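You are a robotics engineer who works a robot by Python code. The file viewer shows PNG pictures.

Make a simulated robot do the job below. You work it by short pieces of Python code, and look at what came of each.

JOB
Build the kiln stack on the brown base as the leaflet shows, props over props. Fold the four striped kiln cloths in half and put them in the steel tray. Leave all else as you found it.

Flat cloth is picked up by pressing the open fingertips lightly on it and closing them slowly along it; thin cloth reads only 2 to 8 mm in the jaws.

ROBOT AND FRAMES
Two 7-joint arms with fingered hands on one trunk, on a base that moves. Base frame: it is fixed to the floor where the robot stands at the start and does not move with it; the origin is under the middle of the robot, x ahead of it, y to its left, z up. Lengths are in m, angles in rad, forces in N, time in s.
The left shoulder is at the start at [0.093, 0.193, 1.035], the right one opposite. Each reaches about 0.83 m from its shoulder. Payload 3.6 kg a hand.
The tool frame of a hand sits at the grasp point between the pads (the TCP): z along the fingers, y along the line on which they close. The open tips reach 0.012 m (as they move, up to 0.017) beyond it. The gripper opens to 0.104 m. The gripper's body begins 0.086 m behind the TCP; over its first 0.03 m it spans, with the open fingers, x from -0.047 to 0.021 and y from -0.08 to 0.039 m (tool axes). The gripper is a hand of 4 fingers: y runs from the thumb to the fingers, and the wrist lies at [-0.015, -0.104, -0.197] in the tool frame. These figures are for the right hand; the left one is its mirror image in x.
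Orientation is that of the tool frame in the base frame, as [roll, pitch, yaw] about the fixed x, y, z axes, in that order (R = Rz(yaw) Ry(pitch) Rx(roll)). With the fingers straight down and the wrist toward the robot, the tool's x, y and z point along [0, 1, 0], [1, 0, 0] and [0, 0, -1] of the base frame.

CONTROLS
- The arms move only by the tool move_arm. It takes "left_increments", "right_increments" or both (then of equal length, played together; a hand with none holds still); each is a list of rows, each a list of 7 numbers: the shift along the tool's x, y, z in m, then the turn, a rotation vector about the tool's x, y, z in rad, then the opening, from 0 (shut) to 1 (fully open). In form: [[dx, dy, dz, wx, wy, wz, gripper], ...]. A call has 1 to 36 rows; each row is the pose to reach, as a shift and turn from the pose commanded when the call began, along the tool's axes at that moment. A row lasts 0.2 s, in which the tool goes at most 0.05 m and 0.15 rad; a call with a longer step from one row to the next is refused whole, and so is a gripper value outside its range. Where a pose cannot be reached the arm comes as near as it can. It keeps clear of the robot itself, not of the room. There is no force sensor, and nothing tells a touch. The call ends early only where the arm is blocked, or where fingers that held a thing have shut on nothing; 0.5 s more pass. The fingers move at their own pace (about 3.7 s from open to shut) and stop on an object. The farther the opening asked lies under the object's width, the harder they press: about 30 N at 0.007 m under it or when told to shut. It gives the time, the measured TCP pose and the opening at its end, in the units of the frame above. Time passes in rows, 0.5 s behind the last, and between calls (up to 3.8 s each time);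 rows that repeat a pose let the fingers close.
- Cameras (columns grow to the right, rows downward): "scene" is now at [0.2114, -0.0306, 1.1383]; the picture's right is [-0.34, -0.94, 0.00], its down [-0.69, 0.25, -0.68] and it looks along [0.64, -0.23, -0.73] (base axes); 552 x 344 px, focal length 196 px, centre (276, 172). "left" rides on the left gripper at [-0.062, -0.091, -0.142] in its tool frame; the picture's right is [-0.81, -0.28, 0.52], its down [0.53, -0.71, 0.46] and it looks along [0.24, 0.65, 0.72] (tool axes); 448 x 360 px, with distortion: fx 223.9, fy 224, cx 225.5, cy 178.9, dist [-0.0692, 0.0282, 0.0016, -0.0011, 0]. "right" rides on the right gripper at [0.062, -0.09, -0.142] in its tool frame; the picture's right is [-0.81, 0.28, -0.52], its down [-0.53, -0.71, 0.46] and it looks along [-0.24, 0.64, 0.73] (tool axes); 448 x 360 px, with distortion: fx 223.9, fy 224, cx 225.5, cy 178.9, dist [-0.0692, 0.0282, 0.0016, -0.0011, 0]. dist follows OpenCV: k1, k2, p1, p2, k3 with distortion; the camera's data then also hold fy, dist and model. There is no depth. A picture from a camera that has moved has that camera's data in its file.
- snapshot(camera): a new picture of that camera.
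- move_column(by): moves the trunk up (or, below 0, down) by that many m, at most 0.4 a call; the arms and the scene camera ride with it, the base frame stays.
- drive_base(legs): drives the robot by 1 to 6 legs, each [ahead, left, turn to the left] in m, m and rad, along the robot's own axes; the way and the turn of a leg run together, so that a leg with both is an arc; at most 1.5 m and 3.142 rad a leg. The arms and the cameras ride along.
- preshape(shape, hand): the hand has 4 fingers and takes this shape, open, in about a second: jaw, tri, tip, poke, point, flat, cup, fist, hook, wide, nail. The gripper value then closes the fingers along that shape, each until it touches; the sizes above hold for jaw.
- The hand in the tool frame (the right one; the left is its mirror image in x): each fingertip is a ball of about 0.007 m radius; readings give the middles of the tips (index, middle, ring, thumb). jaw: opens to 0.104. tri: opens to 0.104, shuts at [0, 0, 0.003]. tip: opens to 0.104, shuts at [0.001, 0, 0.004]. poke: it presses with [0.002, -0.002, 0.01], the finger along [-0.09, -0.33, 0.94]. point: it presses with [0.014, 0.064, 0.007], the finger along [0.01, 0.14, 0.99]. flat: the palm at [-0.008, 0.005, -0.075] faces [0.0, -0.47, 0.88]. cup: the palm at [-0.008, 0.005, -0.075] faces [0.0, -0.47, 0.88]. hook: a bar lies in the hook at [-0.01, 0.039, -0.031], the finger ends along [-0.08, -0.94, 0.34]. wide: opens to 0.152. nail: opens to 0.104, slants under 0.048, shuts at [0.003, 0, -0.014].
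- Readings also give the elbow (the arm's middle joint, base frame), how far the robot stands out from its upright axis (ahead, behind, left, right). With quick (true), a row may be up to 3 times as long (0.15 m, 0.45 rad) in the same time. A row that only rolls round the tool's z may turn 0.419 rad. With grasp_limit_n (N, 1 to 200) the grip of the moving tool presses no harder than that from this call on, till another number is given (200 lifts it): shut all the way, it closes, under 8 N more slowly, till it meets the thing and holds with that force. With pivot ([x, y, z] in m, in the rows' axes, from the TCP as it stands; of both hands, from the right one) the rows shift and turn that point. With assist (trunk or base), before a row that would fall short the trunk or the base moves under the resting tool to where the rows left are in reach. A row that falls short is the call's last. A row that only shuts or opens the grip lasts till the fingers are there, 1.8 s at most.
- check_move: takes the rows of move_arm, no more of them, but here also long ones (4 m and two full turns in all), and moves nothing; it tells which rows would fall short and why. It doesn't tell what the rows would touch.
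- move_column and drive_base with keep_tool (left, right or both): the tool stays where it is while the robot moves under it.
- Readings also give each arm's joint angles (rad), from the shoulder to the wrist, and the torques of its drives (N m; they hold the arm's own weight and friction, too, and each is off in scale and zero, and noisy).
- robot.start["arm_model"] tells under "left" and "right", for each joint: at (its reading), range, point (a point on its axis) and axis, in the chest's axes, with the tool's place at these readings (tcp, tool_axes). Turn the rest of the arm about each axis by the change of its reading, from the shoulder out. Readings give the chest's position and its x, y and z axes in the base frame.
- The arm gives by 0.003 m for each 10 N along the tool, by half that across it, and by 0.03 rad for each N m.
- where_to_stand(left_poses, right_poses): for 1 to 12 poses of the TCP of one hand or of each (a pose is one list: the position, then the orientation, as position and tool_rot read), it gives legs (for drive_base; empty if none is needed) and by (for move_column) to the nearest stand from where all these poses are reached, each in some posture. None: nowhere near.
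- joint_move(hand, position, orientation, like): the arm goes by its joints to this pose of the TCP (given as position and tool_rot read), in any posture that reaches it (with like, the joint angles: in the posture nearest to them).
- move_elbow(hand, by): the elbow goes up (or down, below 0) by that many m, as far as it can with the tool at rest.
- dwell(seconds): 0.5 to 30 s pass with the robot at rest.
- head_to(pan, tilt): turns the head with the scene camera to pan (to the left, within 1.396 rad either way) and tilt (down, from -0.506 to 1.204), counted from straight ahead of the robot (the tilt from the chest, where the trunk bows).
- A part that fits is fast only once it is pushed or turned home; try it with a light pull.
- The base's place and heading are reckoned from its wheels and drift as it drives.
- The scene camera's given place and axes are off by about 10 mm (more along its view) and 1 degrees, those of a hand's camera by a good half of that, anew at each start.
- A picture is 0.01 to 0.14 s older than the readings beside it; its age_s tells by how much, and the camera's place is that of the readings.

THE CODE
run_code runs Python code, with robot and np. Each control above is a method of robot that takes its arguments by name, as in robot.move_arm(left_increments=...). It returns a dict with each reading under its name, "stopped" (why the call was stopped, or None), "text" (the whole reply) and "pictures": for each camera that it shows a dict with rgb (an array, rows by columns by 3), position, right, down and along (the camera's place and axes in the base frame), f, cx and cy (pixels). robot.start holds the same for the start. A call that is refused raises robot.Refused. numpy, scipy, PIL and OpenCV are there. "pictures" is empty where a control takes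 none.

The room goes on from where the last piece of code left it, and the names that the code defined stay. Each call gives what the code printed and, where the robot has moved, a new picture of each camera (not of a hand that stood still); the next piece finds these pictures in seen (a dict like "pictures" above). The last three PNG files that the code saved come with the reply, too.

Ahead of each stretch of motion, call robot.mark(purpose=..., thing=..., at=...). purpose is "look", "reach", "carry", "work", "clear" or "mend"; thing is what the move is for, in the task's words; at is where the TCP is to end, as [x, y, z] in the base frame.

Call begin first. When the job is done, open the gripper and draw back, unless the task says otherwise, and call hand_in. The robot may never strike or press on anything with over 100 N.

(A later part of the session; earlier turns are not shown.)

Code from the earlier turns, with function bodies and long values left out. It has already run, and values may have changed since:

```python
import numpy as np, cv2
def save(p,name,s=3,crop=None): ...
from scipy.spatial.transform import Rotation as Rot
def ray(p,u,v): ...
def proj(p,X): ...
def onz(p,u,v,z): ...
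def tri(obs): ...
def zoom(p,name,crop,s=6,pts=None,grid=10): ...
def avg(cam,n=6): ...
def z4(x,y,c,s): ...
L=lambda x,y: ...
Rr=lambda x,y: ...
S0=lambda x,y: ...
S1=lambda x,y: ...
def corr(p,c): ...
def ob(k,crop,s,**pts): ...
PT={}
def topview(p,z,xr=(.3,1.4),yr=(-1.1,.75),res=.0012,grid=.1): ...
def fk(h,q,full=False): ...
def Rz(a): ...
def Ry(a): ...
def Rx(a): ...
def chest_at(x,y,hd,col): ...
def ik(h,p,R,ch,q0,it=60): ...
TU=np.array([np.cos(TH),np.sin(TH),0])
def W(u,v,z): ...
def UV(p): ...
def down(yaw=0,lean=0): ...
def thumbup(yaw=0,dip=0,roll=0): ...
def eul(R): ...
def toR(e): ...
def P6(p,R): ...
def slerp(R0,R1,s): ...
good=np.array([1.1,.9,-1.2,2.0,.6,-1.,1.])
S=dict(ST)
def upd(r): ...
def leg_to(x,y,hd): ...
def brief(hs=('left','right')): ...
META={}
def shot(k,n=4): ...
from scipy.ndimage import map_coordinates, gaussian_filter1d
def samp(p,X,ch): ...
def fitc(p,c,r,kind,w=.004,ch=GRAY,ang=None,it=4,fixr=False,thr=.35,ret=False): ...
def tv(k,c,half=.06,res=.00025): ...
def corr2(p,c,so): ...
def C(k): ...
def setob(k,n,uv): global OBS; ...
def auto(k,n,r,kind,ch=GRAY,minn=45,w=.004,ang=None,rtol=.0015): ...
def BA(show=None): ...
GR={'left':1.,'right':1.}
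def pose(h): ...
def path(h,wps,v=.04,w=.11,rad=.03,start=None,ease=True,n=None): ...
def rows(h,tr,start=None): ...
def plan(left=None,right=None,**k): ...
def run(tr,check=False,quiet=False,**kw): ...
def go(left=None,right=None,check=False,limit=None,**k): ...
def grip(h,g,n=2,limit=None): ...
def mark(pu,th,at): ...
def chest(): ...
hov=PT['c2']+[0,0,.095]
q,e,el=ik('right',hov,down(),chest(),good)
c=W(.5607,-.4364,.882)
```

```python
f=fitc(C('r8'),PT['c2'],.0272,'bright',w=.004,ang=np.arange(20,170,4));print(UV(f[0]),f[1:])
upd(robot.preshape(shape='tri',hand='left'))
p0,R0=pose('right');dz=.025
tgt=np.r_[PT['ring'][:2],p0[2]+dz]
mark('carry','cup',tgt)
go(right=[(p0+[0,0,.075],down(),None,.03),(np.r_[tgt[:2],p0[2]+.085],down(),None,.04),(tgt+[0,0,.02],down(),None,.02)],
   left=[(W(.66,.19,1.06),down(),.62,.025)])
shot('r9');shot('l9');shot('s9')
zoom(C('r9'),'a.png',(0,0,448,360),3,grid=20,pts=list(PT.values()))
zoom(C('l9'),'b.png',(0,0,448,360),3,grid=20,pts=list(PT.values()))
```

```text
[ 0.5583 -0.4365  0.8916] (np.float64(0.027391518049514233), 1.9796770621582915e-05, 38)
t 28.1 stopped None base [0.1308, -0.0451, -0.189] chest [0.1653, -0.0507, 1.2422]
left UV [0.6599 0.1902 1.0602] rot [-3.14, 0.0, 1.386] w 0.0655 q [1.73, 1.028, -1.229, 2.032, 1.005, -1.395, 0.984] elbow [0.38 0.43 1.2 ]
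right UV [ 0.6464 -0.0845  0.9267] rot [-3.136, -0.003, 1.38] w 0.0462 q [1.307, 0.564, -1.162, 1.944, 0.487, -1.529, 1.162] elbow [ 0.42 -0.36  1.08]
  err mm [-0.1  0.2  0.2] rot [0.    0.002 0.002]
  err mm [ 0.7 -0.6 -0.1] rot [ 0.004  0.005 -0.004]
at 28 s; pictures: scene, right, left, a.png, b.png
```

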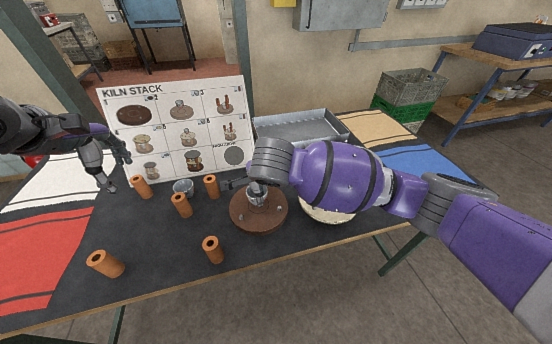

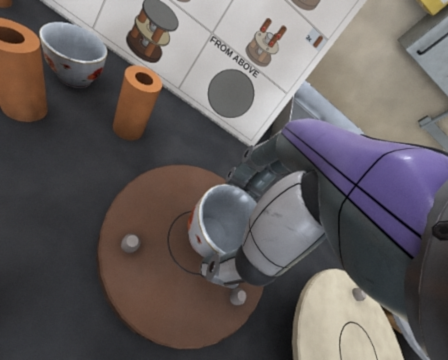

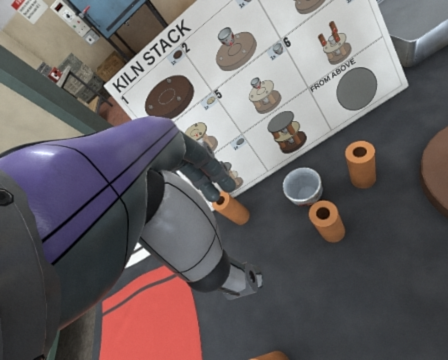

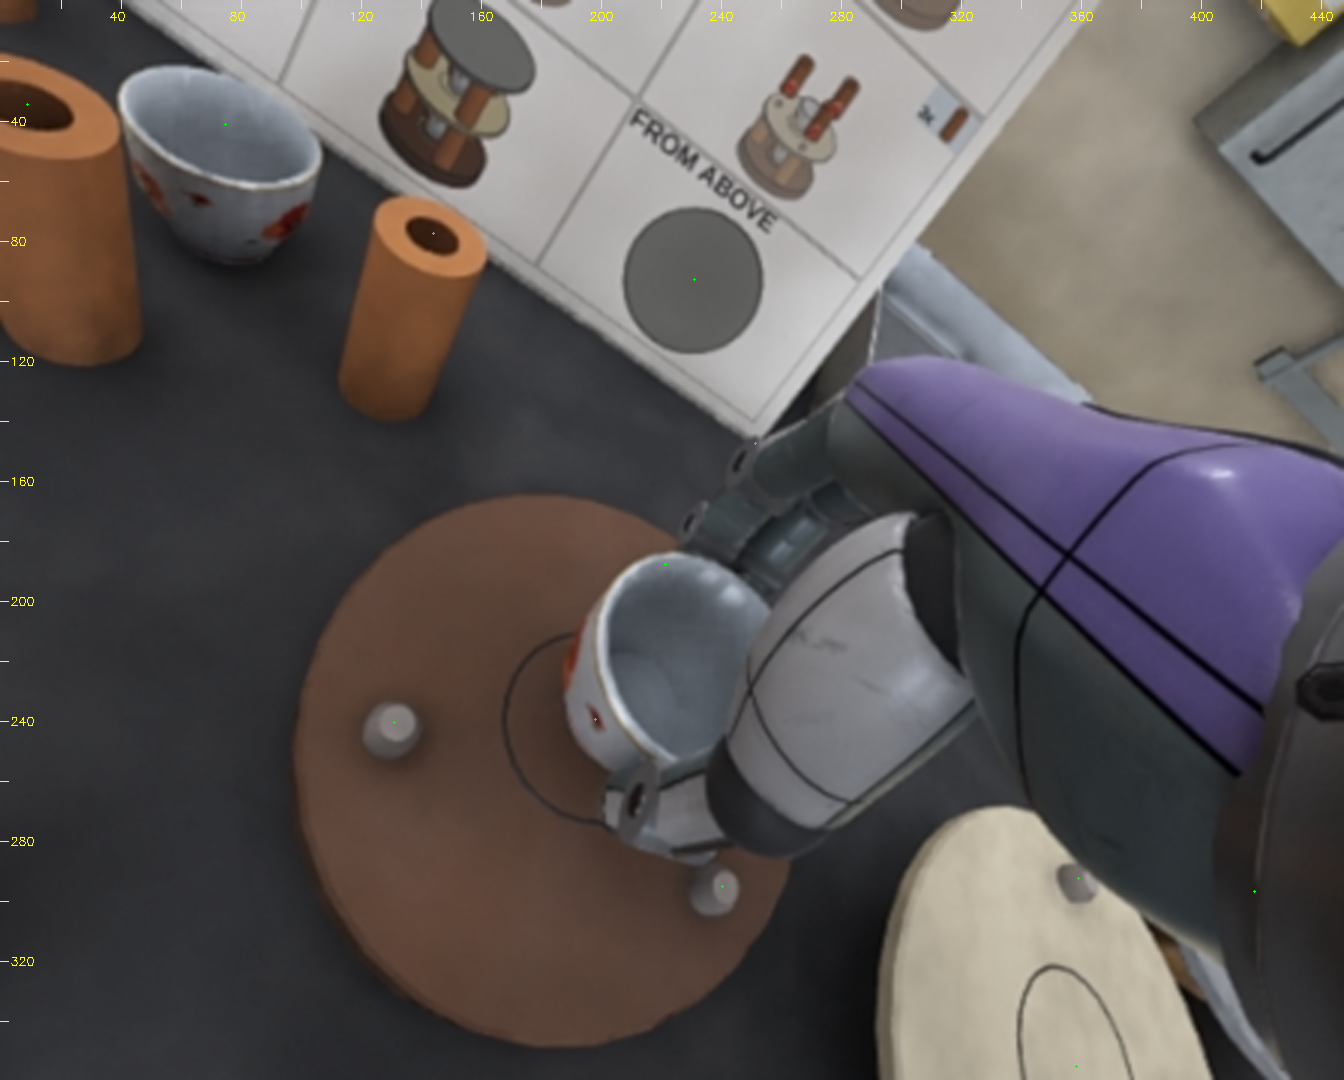

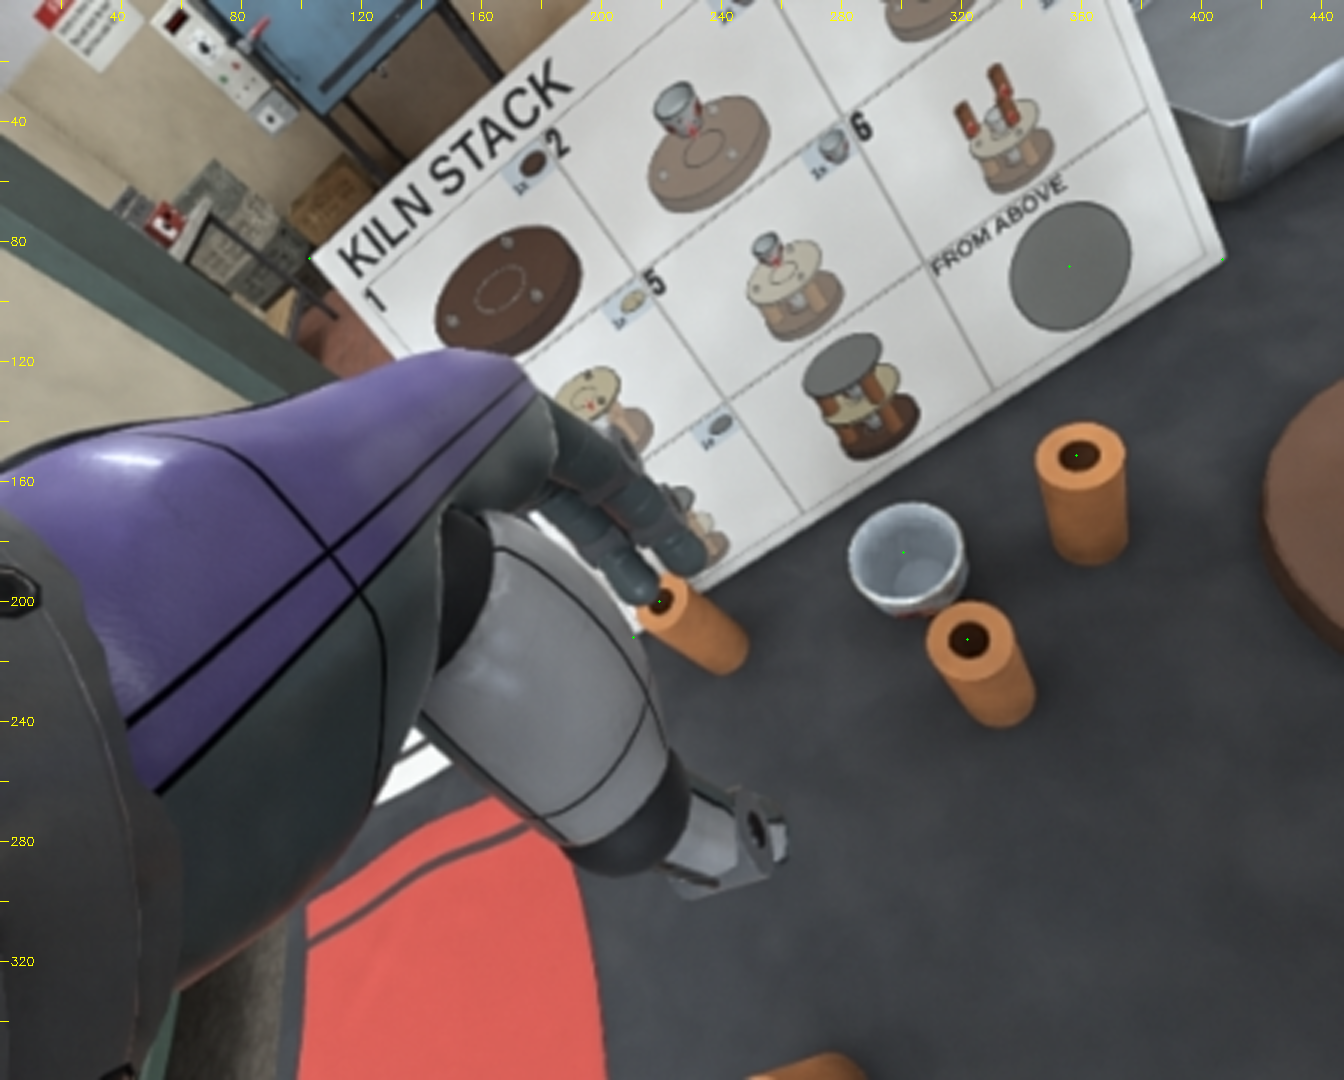

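```python
print(auto('r9','ring',.03,'dark',minn=22,ang=np.arange(40,200,4)),auto('r9','pC',.0077,'up',(1,0,0)))
for n in('pB','pC','pD'): print(auto('l9',n,.0077,'up',(1,0,0)))
for k in('l9','r9'): print(auto(k,'c1',.0273,'bright',minn=30))
ob('r9',(0,0),3,g1=(397,722),g3=(724,887),fa=(693,280))
ob('l9',(0,0),3,fa=(1070,266),lbr=(1226,256),ltl=(311,257))
BA(['ring','g1','g2','g3','pA','pB','pC','c1'])
def bottom(k,c,r,z0=.848,ch=(1,0,-.5),span=55):
    p=C(k);d=p['position']-c;a0=np.arctan2(d[1],d[0]);a=a0+np.radians(np.linspace(-span,span,23))
    zs=z0+np.linspace(-.008,.008,81)
    X=np.stack([np.broadcast_to((c[0]+r*np.cos(a))[:,None],(23,81)),np.broadcast_to((c[1]+r*np.sin(a))[:,None],(23,81)),np.broadcast_to(zs,(23,81))],2)
    V=np.nanmean(samp(p,X,ch),0);g=np.gradient(gaussian_filter1d(V,2));return zs[g.argmax()].round(4)
for k in('l0','r0','l9','r9','s0','s4'):
    print(k,[bottom(k,PT[n],.017) for n in('pB','pC')],bottom(k,PT['ring'],.085,ch=(1,0,-1),span=30))
for k in('r9','l4','r4','l3'):
    f=fitc(C(k),PT['ring'],.084,'down',w=.004,ch=(1,0,-.5));print(k,UV(f[0]),f[1:])
```

```text
(array([ 0.6179, -0.2029,  0.873 ]), np.float64(0.029910144887617368), 5.725714912188304e-06, 39) (array([ 0.7302, -0.0978,  0.9229]), np.float64(0.008126523827903265), 6.2335913492443315e-06, 72)
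(array([ 0.6993, -0.0081,  0.9229]), np.float64(0.00808225409004733), 2.58285221126954e-05, 72)
(array([ 0.7301, -0.098 ,  0.9229]), np.float64(0.00808362713954038), 8.32531653096203e-06, 72)
(array([0.8239, 0.0942, 0.923 ]), np.float64(0.007993211350901582), 0.0001886954171580156, 56)
(array([ 0.7666, -0.0195,  0.8946]), np.float64(0.027067763914105616), 0.00019553625821547294, 59)
(array([ 0.7656, -0.0204,  0.8946]), np.float64(0.027216806465966914), 0.00018989254590625997, 48)
rms 0.33 {'scene': array([ 0.0146,  0.0071,  0.003 , -0.0016, -0.0049,  0.015 ]), 'left': array([ 0.0078,  0.0033,  0.002 , -0.0052, -0.0009,  0.0056]), 'right': array([ 0.003 ,  0.001 ,  0.    , -0.    , -0.0005,  0.001 ])} {0: array([-0.0004,  0.    ,  0.001 ]), 1: array([0., 0., 0.])}
ring [ 0.645  -0.0834  0.8734]
g1 [ 0.6137 -0.0296  0.8824]
g2 [ 0.7069 -0.0834  0.8824]
g3 [ 0.6137 -0.1372  0.8824]
pA [0.5355 0.0441 0.9232]
pB [0.6883 0.1227 0.9232]
pC [0.7355 0.0404 0.9233]
c1 [0.757  0.1239 0.8938]
l0 [np.float64(0.8486), np.float64(0.8482)] 0.8508
r0 [np.float64(0.8486), np.float64(0.8482)] 0.8508
l9 [np.float64(0.8472), np.float64(0.8486)] 0.8516
r9 [np.float64(0.8482), np.float64(0.848)] 0.8548
s0 [np.float64(0.8482), np.float64(0.8482)] 0.8498
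s4 [np.float64(0.8488), np.float64(0.8486)] 0.8504
r9 [ 0.644  -0.0832  0.8734] (np.float64(0.08428995666414751), 0.00018890747855053458, 53)
l4 [ 0.6446 -0.0833  0.8734] (np.float64(0.08442053868112914), 0.00020966000865353662, 68)
r4 [ 0.6443 -0.0839  0.8734] (np.float64(0.08432382643768968), 0.0002269889178241058, 70)
l3 [ 0.6442 -0.0831  0.8734] (np.float64(0.08435933896157559), 0.00021329862493976032, 63)
at 28 s; pictures: none, as the robot has not moved
```

```python
t=W(.6466,-.0836,.9062)
mark('carry','cup',t)
go(right=[(t,down(),None,.008)])
mark('clear','cup',t+[0,0,.08])
grip('right',.72,n=1)
hovC=PT['pC']+[0,0,.03]
tr=plan(right=[(t+[0,0,.07],down(),None,.03),(W(.57,-.33,1.03),down(),None,.04)])
trl=[pose('left')+(GR['left'],)]*4+path('left',[(PT['pC']+[0,0,.075],down(),.58,.035),(hovC,down(),.56,.02)])
N=max(len(trl),len(tr['right']));pad=lambda t,N:t+[t[-1]]*(N-len(t))
mark('reach','prop',PT['pC']-[0,0,.012])
run({'left':pad(trl,N),'right':pad(tr['right'],N)})
shot('r10');shot('l10');shot('s10')
zoom(C('r10'),'a.png',(0,0,448,360),3,grid=20,pts=list(PT.values()))
zoom(C('l10'),'b.png',(0,0,448,360),3,grid=20,pts=list(PT.values()))
```

```text
t 29.5 stopped None base [0.1308, -0.0451, -0.189] chest [0.1654, -0.0507, 1.2422]
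right UV [ 0.6472 -0.0833  0.9063] rot [3.138, 0.0, 1.381] w 0.0462 q [1.272, 0.557, -1.183, 1.916, 0.435, -1.487, 1.171] elbow [ 0.41 -0.36  1.07]
  err mm [0.6 0.3 0.1] rot [-0.001 -0.004 -0.003]
right w 0.0755 tips [[0.0091, 0.0441, 0.0035], [-0.0076, 0.0436, 0.0037], [-0.0243, -0.0082, -0.0563], [-0.0005, -0.0466, 0.003]] None
t 34.3 stopped None base [0.1308, -0.0451, -0.189] chest [0.1654, -0.0507, 1.2419]
left UV [0.7352 0.0404 0.9528] rot [-3.138, 0.002, 1.386] w 0.0581 q [1.625, 0.494, -1.382, 1.587, 0.714, -1.306, 1.138] elbow [0.47 0.29 1.15]
right UV [ 0.5705 -0.3299  1.0311] rot [-3.138, 0.004, 1.389] w 0.0747 q [1.22, 1.482, -0.833, 2.267, 1.066, -1.161, 0.838] elbow [ 0.24 -0.52  1.22]
  err mm [-0.3 -0.  -0.5] rot [-0.001  0.004  0.002]
  err mm [0.5 0.1 1.1] rot [-0.003  0.004  0.005]
at 34 s; pictures: scene, right, left, a.png, b.png
```

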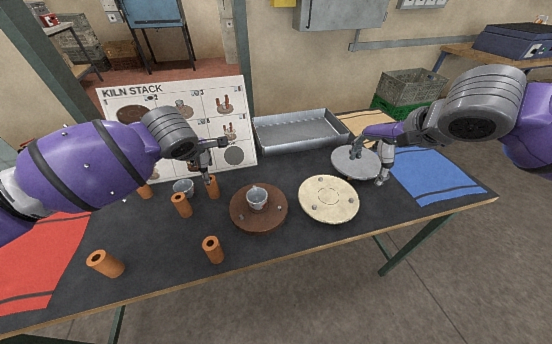

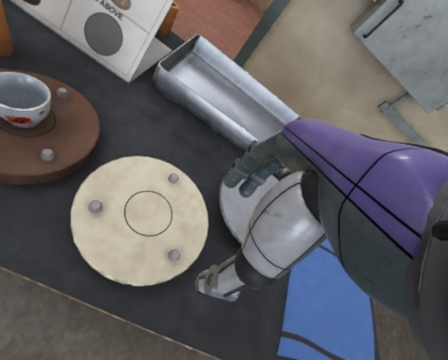

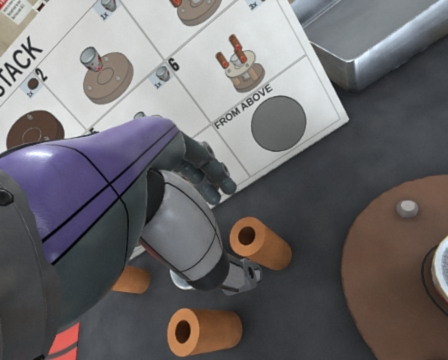

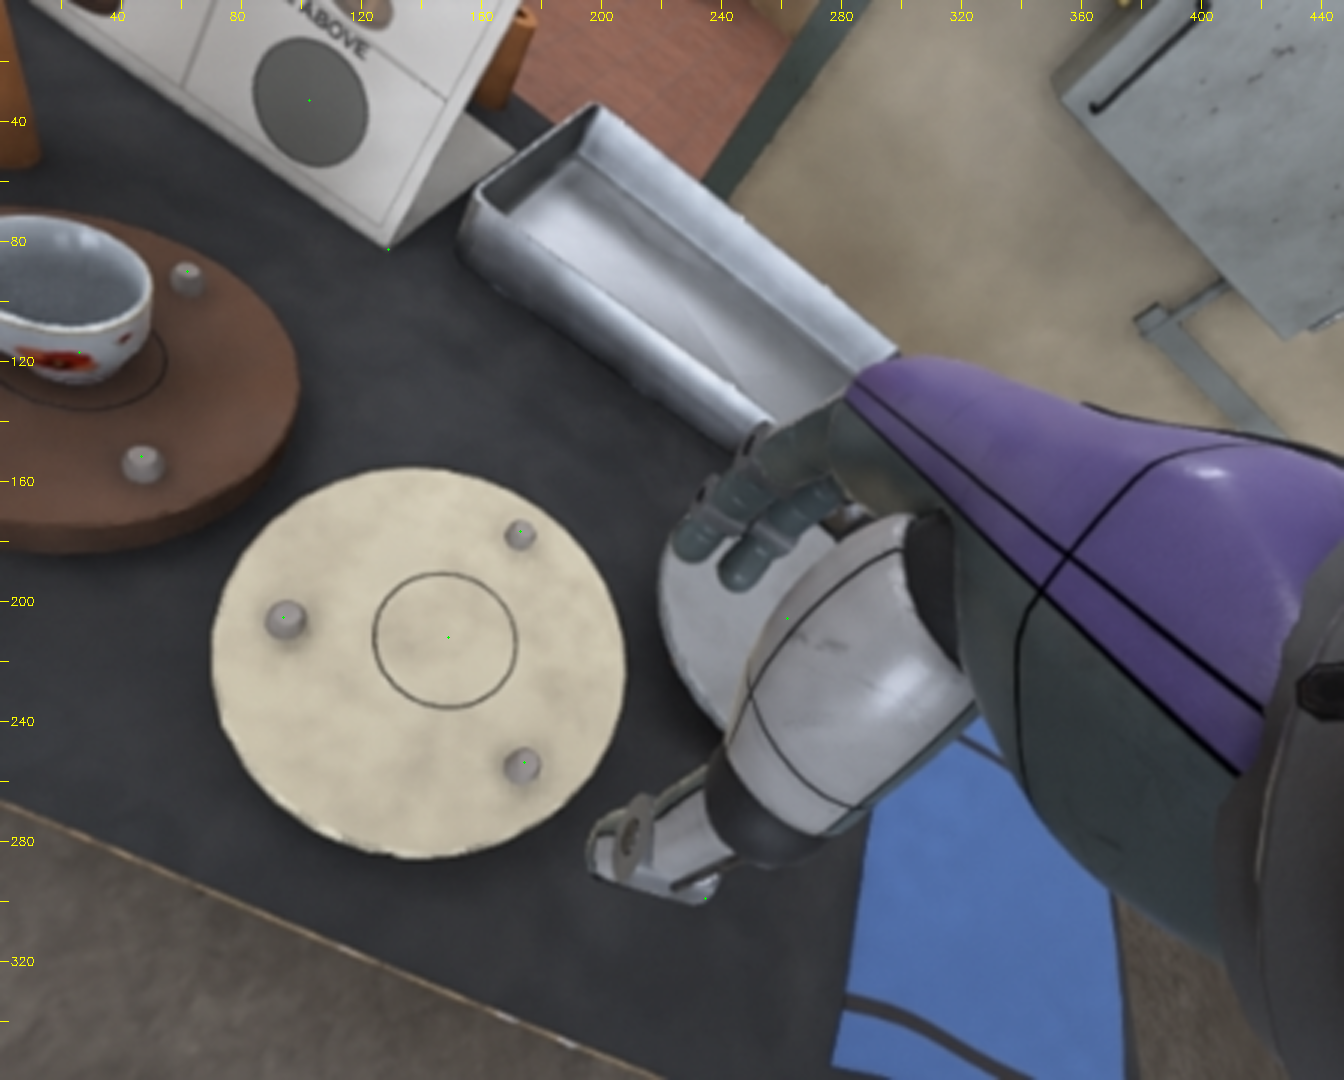

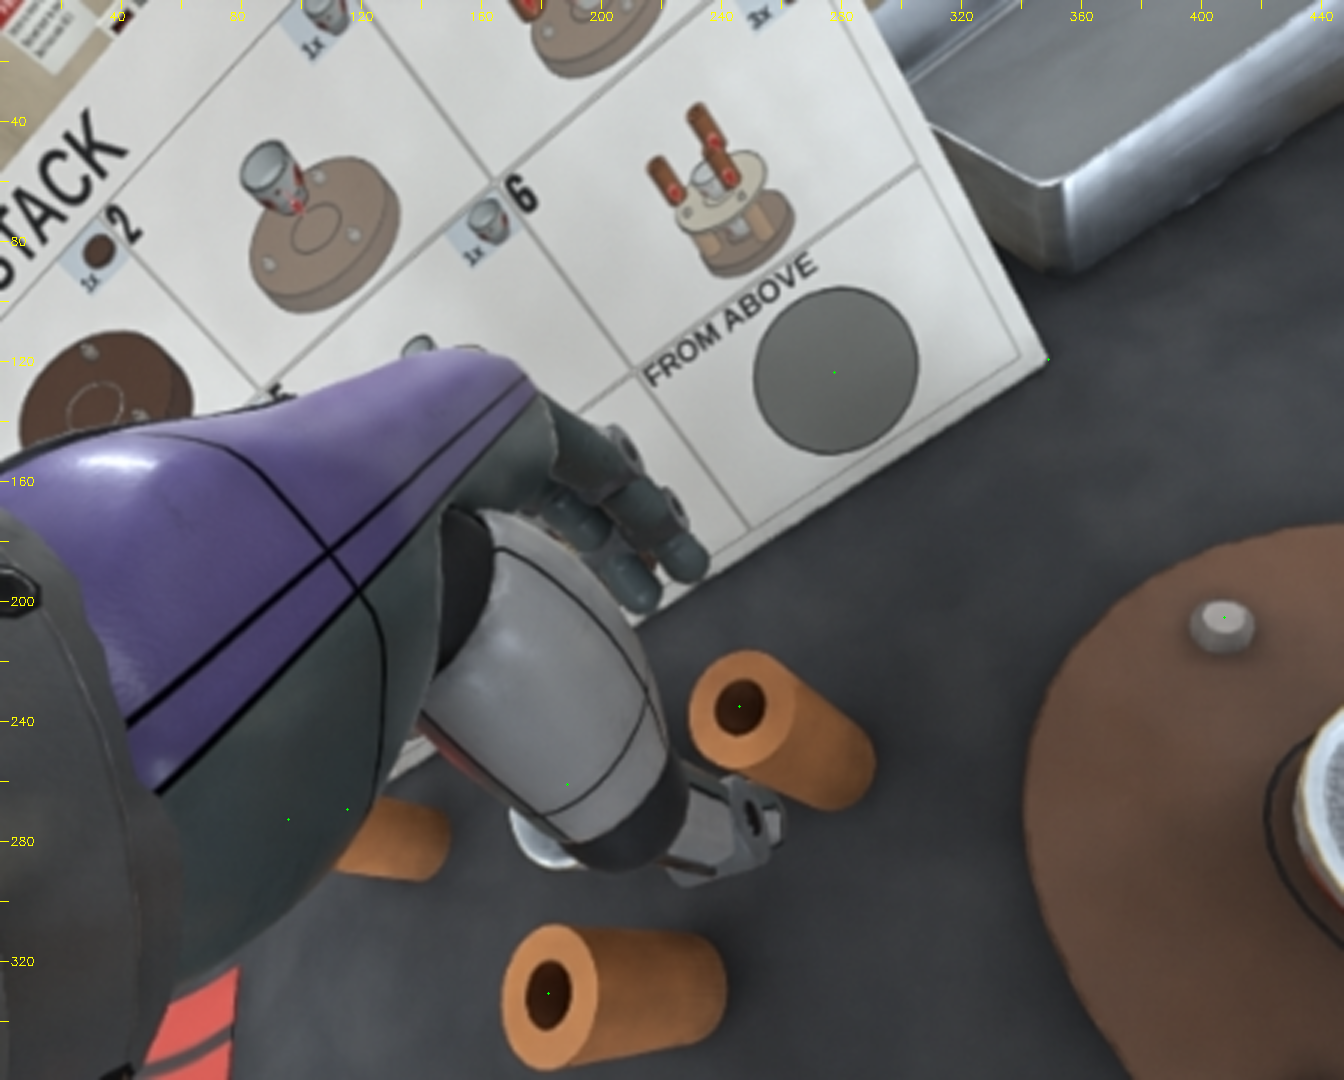

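```python
for n in('pB','pC'): print(auto('l10',n,.008,'up',(1,0,0)))
print(auto('r10','ring2',.03,'dark'))
ob('l10',(0,0),3,fa=(836,369),g2=(1224,615))
ob('r10',(0,0),3,fa=(310,101),g2=(188,272),g3=(142,456),h1=(285,615),h2=(521,531),h3=(525,764))
BA(['ring','g1','g2','g3','pA','pB','pC','c1','ring2','h1','h2','h3'])
r10=C('r10')
zoom(r10,'a.png',(135,0,215,65),14)
print(UV(onz(r10,522/3-.5,17/3-.5,.923)),UV(onz(r10,490/3-.5,108/3-.5,.848)))
print('foot',UV(onz(r10,468/3-.5,112/3-.5,.85)),UV(onz(r10,514/3-.5,148/3-.5,.85)))
f=fitc(r10,PT['ring']+[0,0,.044],.0273,'bright',w=.005);print('cup',UV(f[0]),f[1:])
```

```text
(array([ 0.6989, -0.0073,  0.9232]), np.float64(0.00820651770650804), 3.978572142417612e-05, 72)
(array([ 0.73  , -0.097 ,  0.9233]), np.float64(0.008187999033651482), 4.2674200406919716e-06, 72)
(array([ 0.5434, -0.3877,  0.8973]), np.float64(0.029866017270575966), 6.622912123232377e-06, 72)
rms 0.33 {'scene': array([ 0.0145,  0.0072,  0.0031, -0.0016, -0.0049,  0.0151]), 'left': array([ 0.0078,  0.0037,  0.0022, -0.0052, -0.0009,  0.0057]), 'right': array([ 0.003 ,  0.001 ,  0.    , -0.    , -0.0004,  0.001 ])} {0: array([-0.0004,  0.    ,  0.001 ]), 1: array([0., 0., 0.])}
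ring [ 0.645  -0.0835  0.8734]
g1 [ 0.6137 -0.0297  0.8823]
g2 [ 0.7072 -0.0836  0.8823]
g3 [ 0.6138 -0.1372  0.8823]
pA [0.5355 0.044  0.9231]
pB [0.6882 0.1226 0.9232]
pC [0.7354 0.0403 0.9232]
c1 [0.757  0.1238 0.8937]
ring2 [ 0.6062 -0.28    0.8973]
h1 [ 0.5778 -0.2238  0.9033]
h2 [ 0.6681 -0.2824  0.9034]
h3 [ 0.5725 -0.3314  0.9033]
[ 1.0734 -0.068   0.923 ] [ 1.0641 -0.0718  0.848 ]
foot [ 1.0333 -0.0665  0.85  ] [ 1.0318 -0.1121  0.85  ]
cup [ 0.6447 -0.0813  0.9174] (np.float64(0.027246951037988583), 6.601534965074152e-06, 32)
at 34 s; pictures: a.png
```

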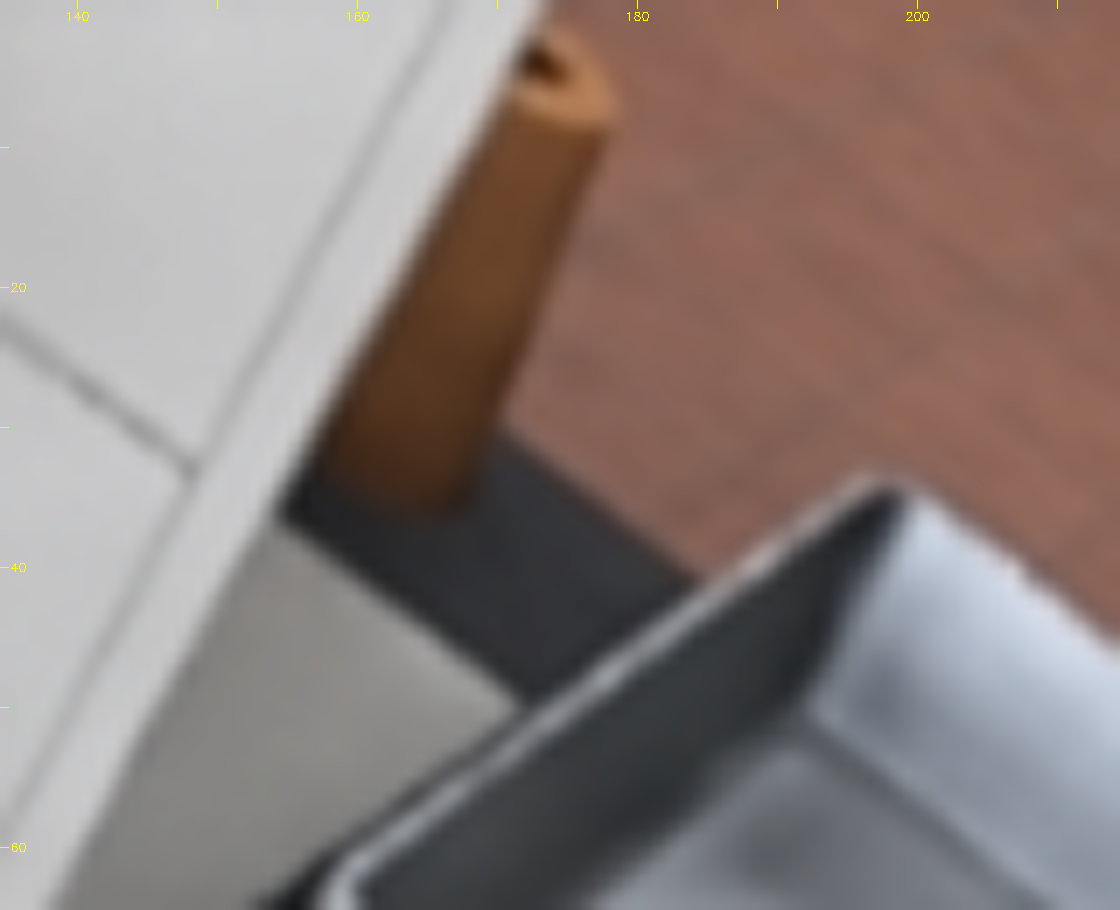

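```python
PT['pF']=W(1.078,-.066,.923)
def touchdown(h,tgt,R,g,v=.012,quiet=False):
    return go(**{h:[(tgt,R,g,v)]})
c=PT['pC']+[0,0,-.012]+.0005*TU
mark('reach','prop',c)
go(left=[(c,down(),.46,.016)])
grip('left',.1,n=2,limit=12)
shot('l11');zoom(C('l11'),'a.png',(150,130,350,330),6)
f=fitc(C('l11'),PT['pC'],.008,'up',ch=(1,0,0));print(UV(f[0]),f[1:])
```

```text
t 35.6 stopped None base [0.1308, -0.0451, -0.189] chest [0.1655, -0.0507, 1.2419]
left UV [0.7365 0.0406 0.9118] rot [3.135, -0.007, 1.384] w 0.0474 q [1.555, 0.476, -1.407, 1.539, 0.632, -1.239, 1.155] elbow [0.46 0.29 1.13]
  err mm [0.6 0.3 0.6] rot [ 0.006 -0.008  0.   ]
left w 0.0266 tips [[-0.008, 0.0199, 0.0045], [0.0086, 0.0197, 0.0033], [0.025, -0.0063, -0.0621], [0.0, -0.0216, 0.0028]] None
[0.7367 0.0408 0.9232] (np.float64(0.007972700938468793), 0.000187028538070462, 57)
at 37 s; pictures: scene, left, a.png
```

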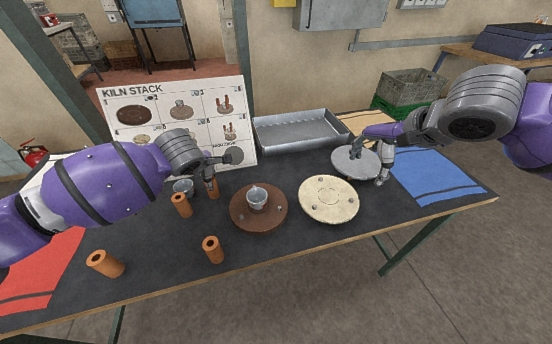

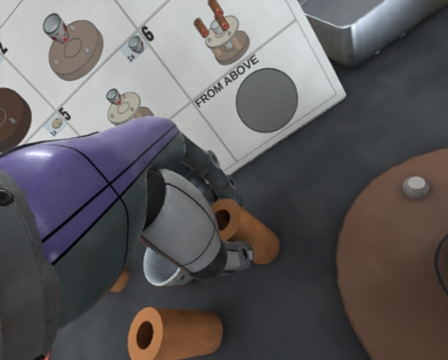

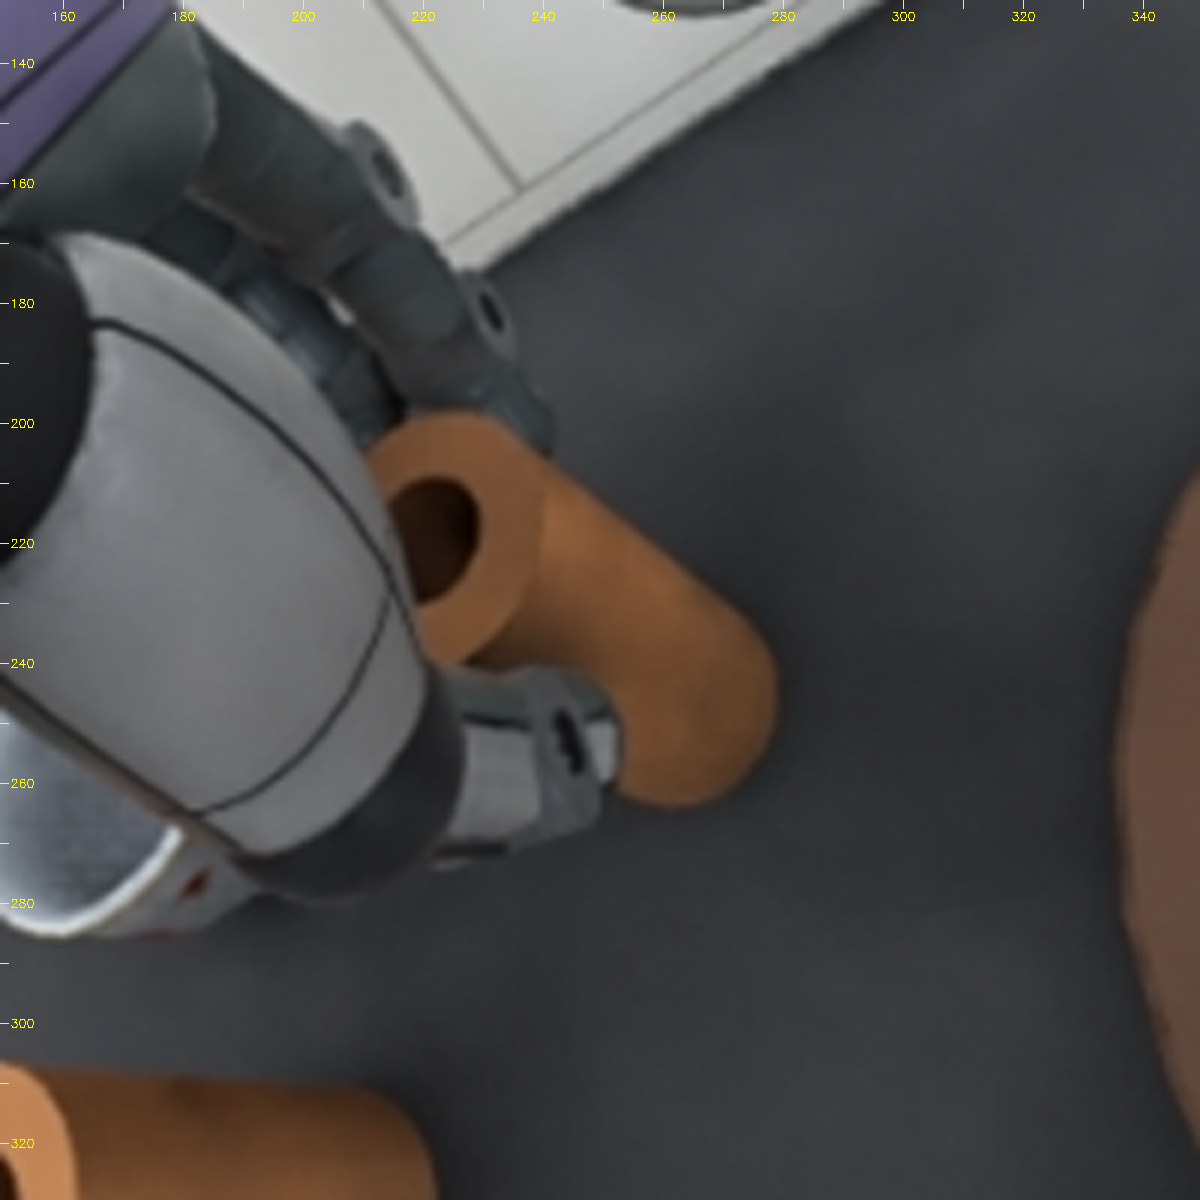

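```python
def held(k,h,zoff,H=.075):
    """top and foot centre of a held prop; zoff = top above TCP"""
    p=C(k);t=np.array(META[k][h+'_position']);top=t+[0,0,zoff]
    f=fitc(p,top,.0081,'up',ch=(1,0,0),w=.003,fixr=True)
    d=p['position']-t;a0=np.degrees(np.arctan2(d[1],d[0]))
    b=fitc(p,f[0]-[0,0,H],.017,'down',ch=(1,.0,-1),w=.004,ang=a0+np.arange(-70,71,4),fixr=True,ret=True)
    return f,b
def circ(c,r,n=48): a=np.linspace(0,2*np.pi,n,endpoint=False);return np.array(c)+r*np.stack([np.cos(a),np.sin(a),0*a],1)
p0,_=pose('left');zoff=.9232-p0[2]
f,b=held('l11','left',zoff);print(UV(f[0]),f[1:],UV(b[0]),b[1:4])
t=np.r_[PT['g2'][:2],.8734+.075-zoff]
mark('carry','prop',t)
go(left=[(p0+[0,0,.055],down(),None,.025),(t+[0,0,.035],down(),None,.03),(t+[0,0,.016],down(),None,.012)])
shot('l12');f,b=held('l12','left',zoff);print(UV(f[0]),f[1:],UV(b[0]),b[1:4],'peg',UV(PT['g2']))
zoom(C('l12'),'a.png',(190,180,350,330),7,pts=np.vstack([circ(b[0],.017),circ(f[0],.008),circ(PT['g2'],.004),circ(PT['ring'],.03)]))
shot('r12');zoom(C('r12'),'b.png',(0,0,150,170),7,pts=np.vstack([circ(b[0],.017),circ(f[0],.017),circ(PT['g2'],.004)]))
```

```text
[0.7367 0.0409 0.9232] (0.0081, 0.00014614979722566476, 57) [0.7356 0.0408 0.8482] (0.017, 2.1938670797071527e-05, 36)
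t 39.5 stopped None base [0.1308, -0.0451, -0.189] chest [0.1651, -0.0507, 1.2428]
left UV [ 0.7064 -0.0843  0.9526] rot [-3.136, 0.004, 1.381] w 0.0278 q [1.635, 0.178, -1.428, 1.468, 0.646, -1.428, 1.293] elbow [0.49 0.2  1.14]
  err mm [-0.8 -0.7 -0.2] rot [-0.003  0.006 -0.003]
[ 0.7078 -0.0835  0.9642] (0.0081, 0.000152096198436728, 53) [ 0.7055 -0.0846  0.8892] (0.017, 0.0001938955466188018, 33) peg [ 0.7072 -0.0836  0.8823]
at 40 s; pictures: scene, left, a.png, b.png
```

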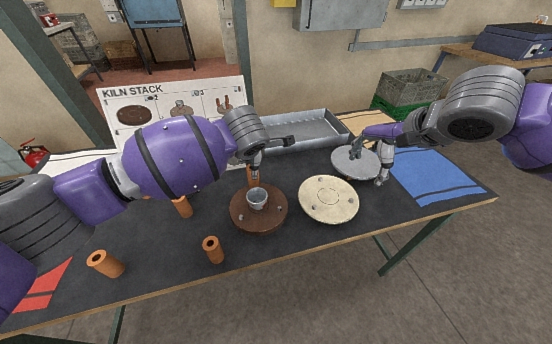

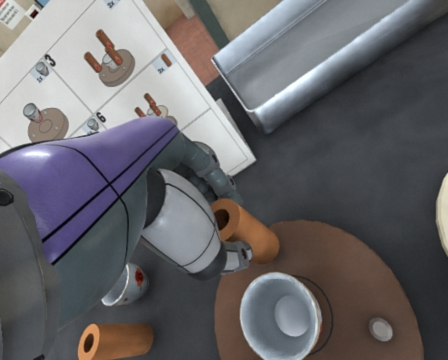

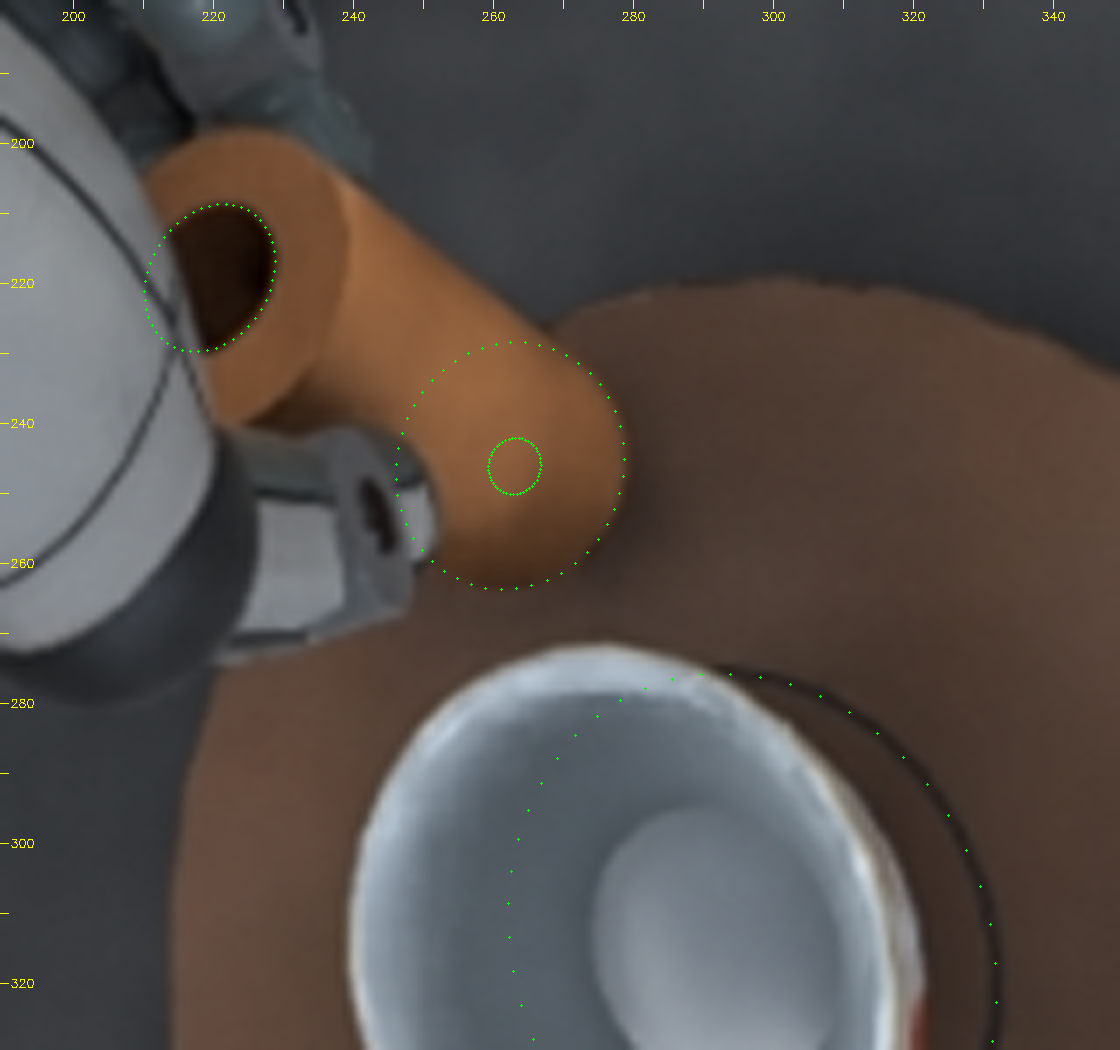

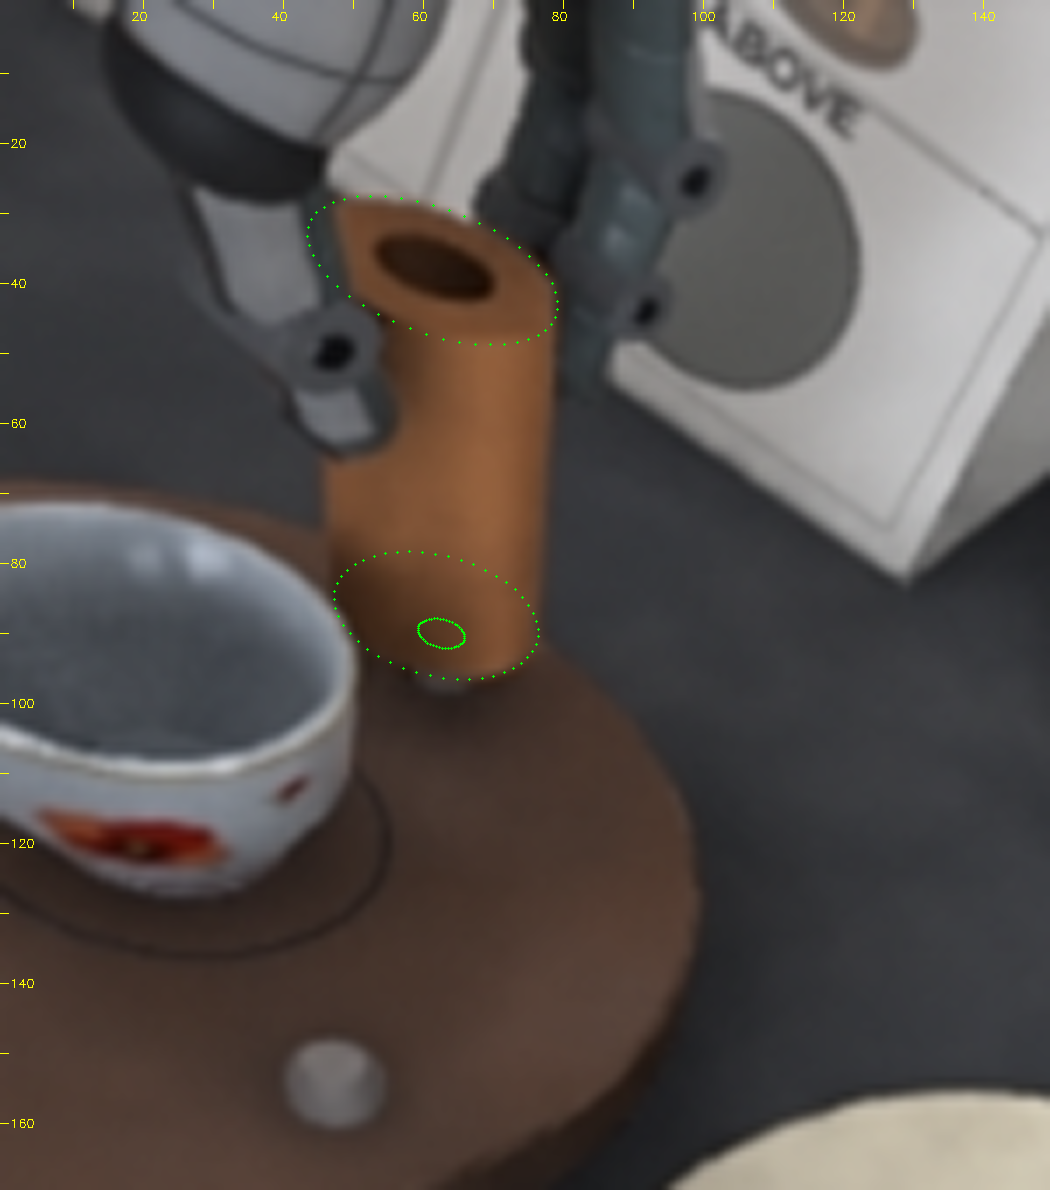

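```python
def seat(h,foot,peg,zs,over=.0005):
    p,R=pose(h);d=np.r_[peg[:2]-foot[:2],0];dz=zs-foot[2]-over
    go(**{h:[(p+d+[0,0,-.003],R,None,.006),(p+d+[0,0,dz],R,None,.006)]})
seat('left',b[0],PT['g2'],.8734)
shot('l13');f,b=held('l13','left',zoff);print(UV(f[0]),f[1:],UV(b[0]),b[1:4],'peg',UV(PT['g2']))
shot('r13');zoom(C('r13'),'a.png',(0,0,150,170),7,pts=np.vstack([circ(np.r_[PT['g2'][:2],.8734],.017),circ(np.r_[PT['g2'][:2],.9484],.017)]))
```

```text
t 40.8 stopped None base [0.1308, -0.0451, -0.189] chest [0.1651, -0.0507, 1.2428]
left UV [ 0.7086 -0.0829  0.9365] rot [-3.136, 0.004, 1.381] w 0.0278 q [1.609, 0.176, -1.438, 1.445, 0.621, -1.396, 1.292] elbow [0.49 0.2  1.14]
  err mm [0.5 0.5 0.2] rot [0. 0. 0.]
[ 0.71   -0.0821  0.9481] (0.0081, 0.0001521246757516543, 53) [ 0.7078 -0.083   0.8731] (0.017, 0.00018278245188376764, 35) peg [ 0.7072 -0.0836  0.8823]
at 41 s; pictures: scene, left, a.png
```

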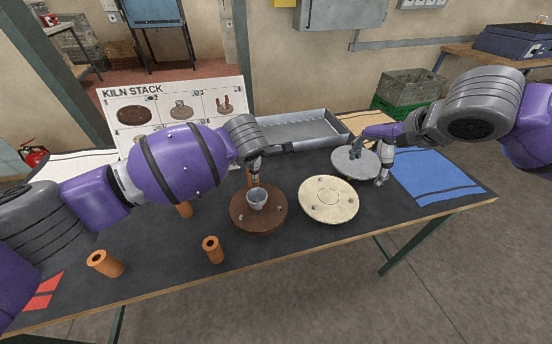

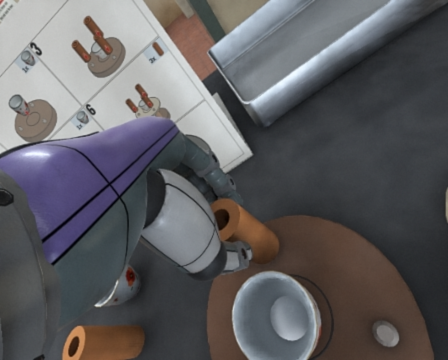

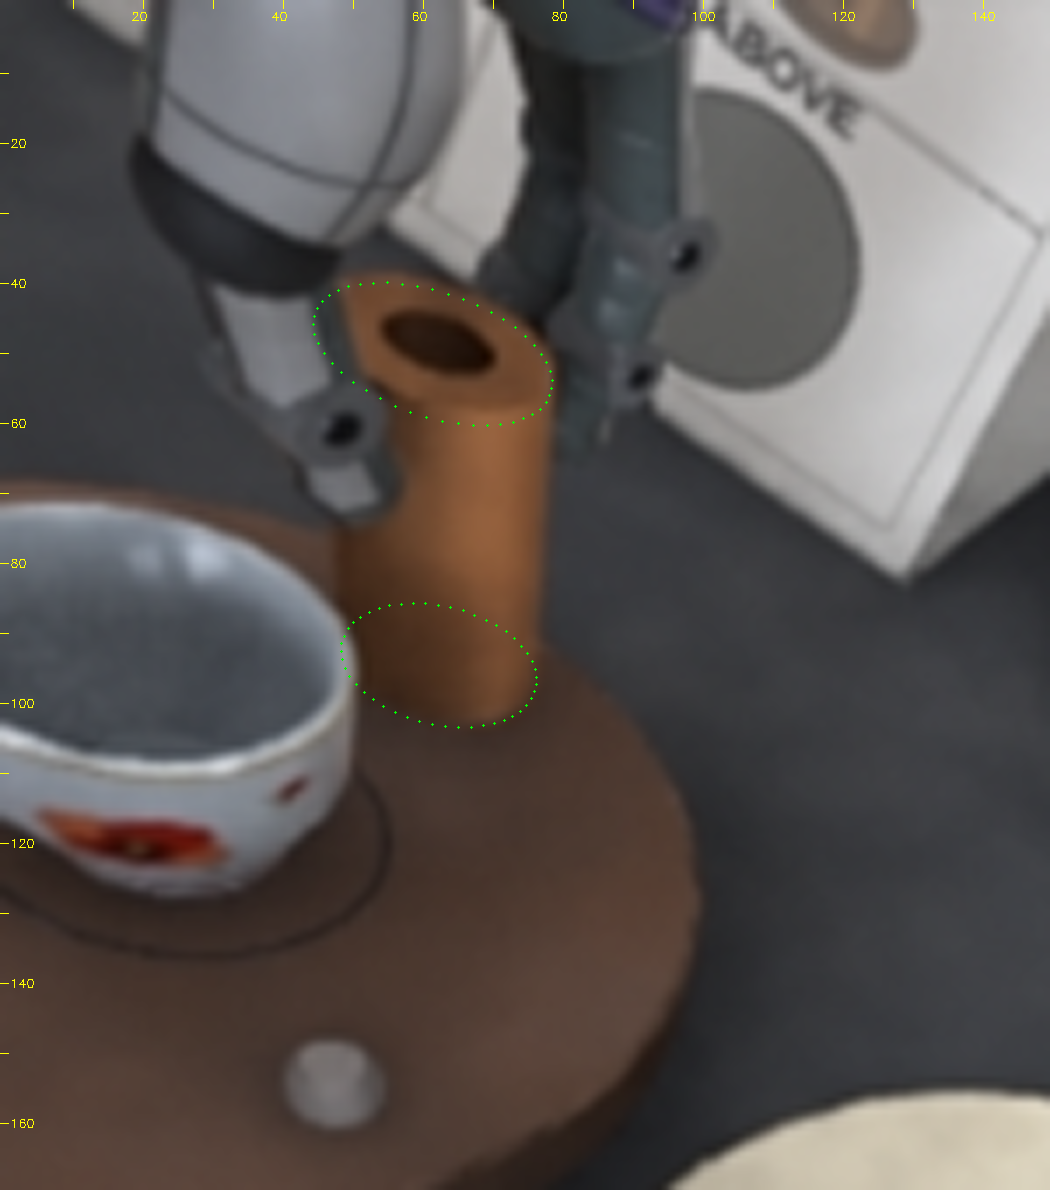

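```python
def next_prop(n,zsafe,g=.52):
    p,R=pose('left');c=PT[n]*[1,1,0]+[0,0,.9112]
    mark('clear','prop',p+[0,0,.04]);grip('left',g,n=1)
    mark('reach','prop',c)
    go(left=[(np.r_[p[:2],max(zsafe,p[2]+.05)],down(),None,.03),(np.r_[c[:2],max(zsafe-.02,.975)],down(),.54,.04),(c+[0,0,.03],down(),.52,.025),(c,down(),.48,.014)])
def bring(peg,zs,k,zsafe,h='left',R=None):
    global zoff,f,b
    R=down() if R is None else R
    grip(h,.1,n=1,limit=12)
    p0,_=pose(h);zoff=.9232-p0[2];t=np.r_[peg[:2],zs+.075-zoff]
    mark('carry','prop',t)
    go(**{h:[(np.r_[p0[:2],zsafe],R,None,.03),(np.r_[t[:2],zsafe],R,None,.035),(t+[0,0,.016],R,None,.014)]})
    shot(k);f,b=held(k,h,zoff);print('top',UV(f[0]),f[1:],'foot',UV(b[0]),b[1:4],'peg',UV(peg))
    zoom(C(k),'a.png',(150,130,448,360),4,pts=np.vstack([circ(b[0],.017),circ(f[0],.008),circ(peg,.004),circ(np.r_[PT['ring'][:2],zs],.03)]))
next_prop('pB',.99)
bring(PT['g3'],.8734,'l14',1.005)
shot('r14');zoom(C('r14'),'b.png',(0,0,170,200),6,pts=np.vstack([circ(b[0],.017),circ(f[0],.017),circ(PT['g3'],.004),circ(np.r_[PT['g2'][:2],.9484],.017)]))
```

```text
left w 0.0529 tips [[-0.0082, 0.0334, 0.0046], [0.0097, 0.0334, 0.0043], [0.0253, -0.0073, -0.0564], [-0.0001, -0.0344, 0.0029]] None
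t 45.1 stopped None base [0.1308, -0.0451, -0.189] chest [0.1652, -0.0507, 1.2426]
left UV [0.6882 0.1227 0.9107] rot [3.136, -0.004, 1.381] w 0.05 q [1.499, 0.778, -1.4, 1.827, 0.637, -1.206, 1.164] elbow [0.41 0.37 1.14]
  err mm [-0.   0.  -0.5] rot [ 0.003 -0.006 -0.003]
left w 0.0263 tips [[-0.0091, 0.0192, 0.0033], [0.0099, 0.0201, 0.0036], [0.0249, -0.007, -0.0601], [-0.0011, -0.0211, 0.0038]] None
t 50.2 stopped None base [0.1308, -0.0451, -0.189] chest [0.1651, -0.0506, 1.2429]
left UV [ 0.6146 -0.138   0.9526] rot [-3.14, 0.005, 1.389] w 0.0244 q [1.613, 0.073, -1.496, 1.682, 0.599, -1.648, 1.543] elbow [0.49 0.17 1.14]
  err mm [ 0.8 -0.8  0.3] rot [-0.005  0.002  0.005]
top [ 0.6149 -0.1381  0.9647] (0.0081, 0.00015575181859157992, 59) foot [ 0.6139 -0.1384  0.8897] (0.017, 5.7220828453552475e-06, 36) peg [ 0.6138 -0.1372  0.8823]
at 50 s; pictures: scene, left, a.png, b.png
```

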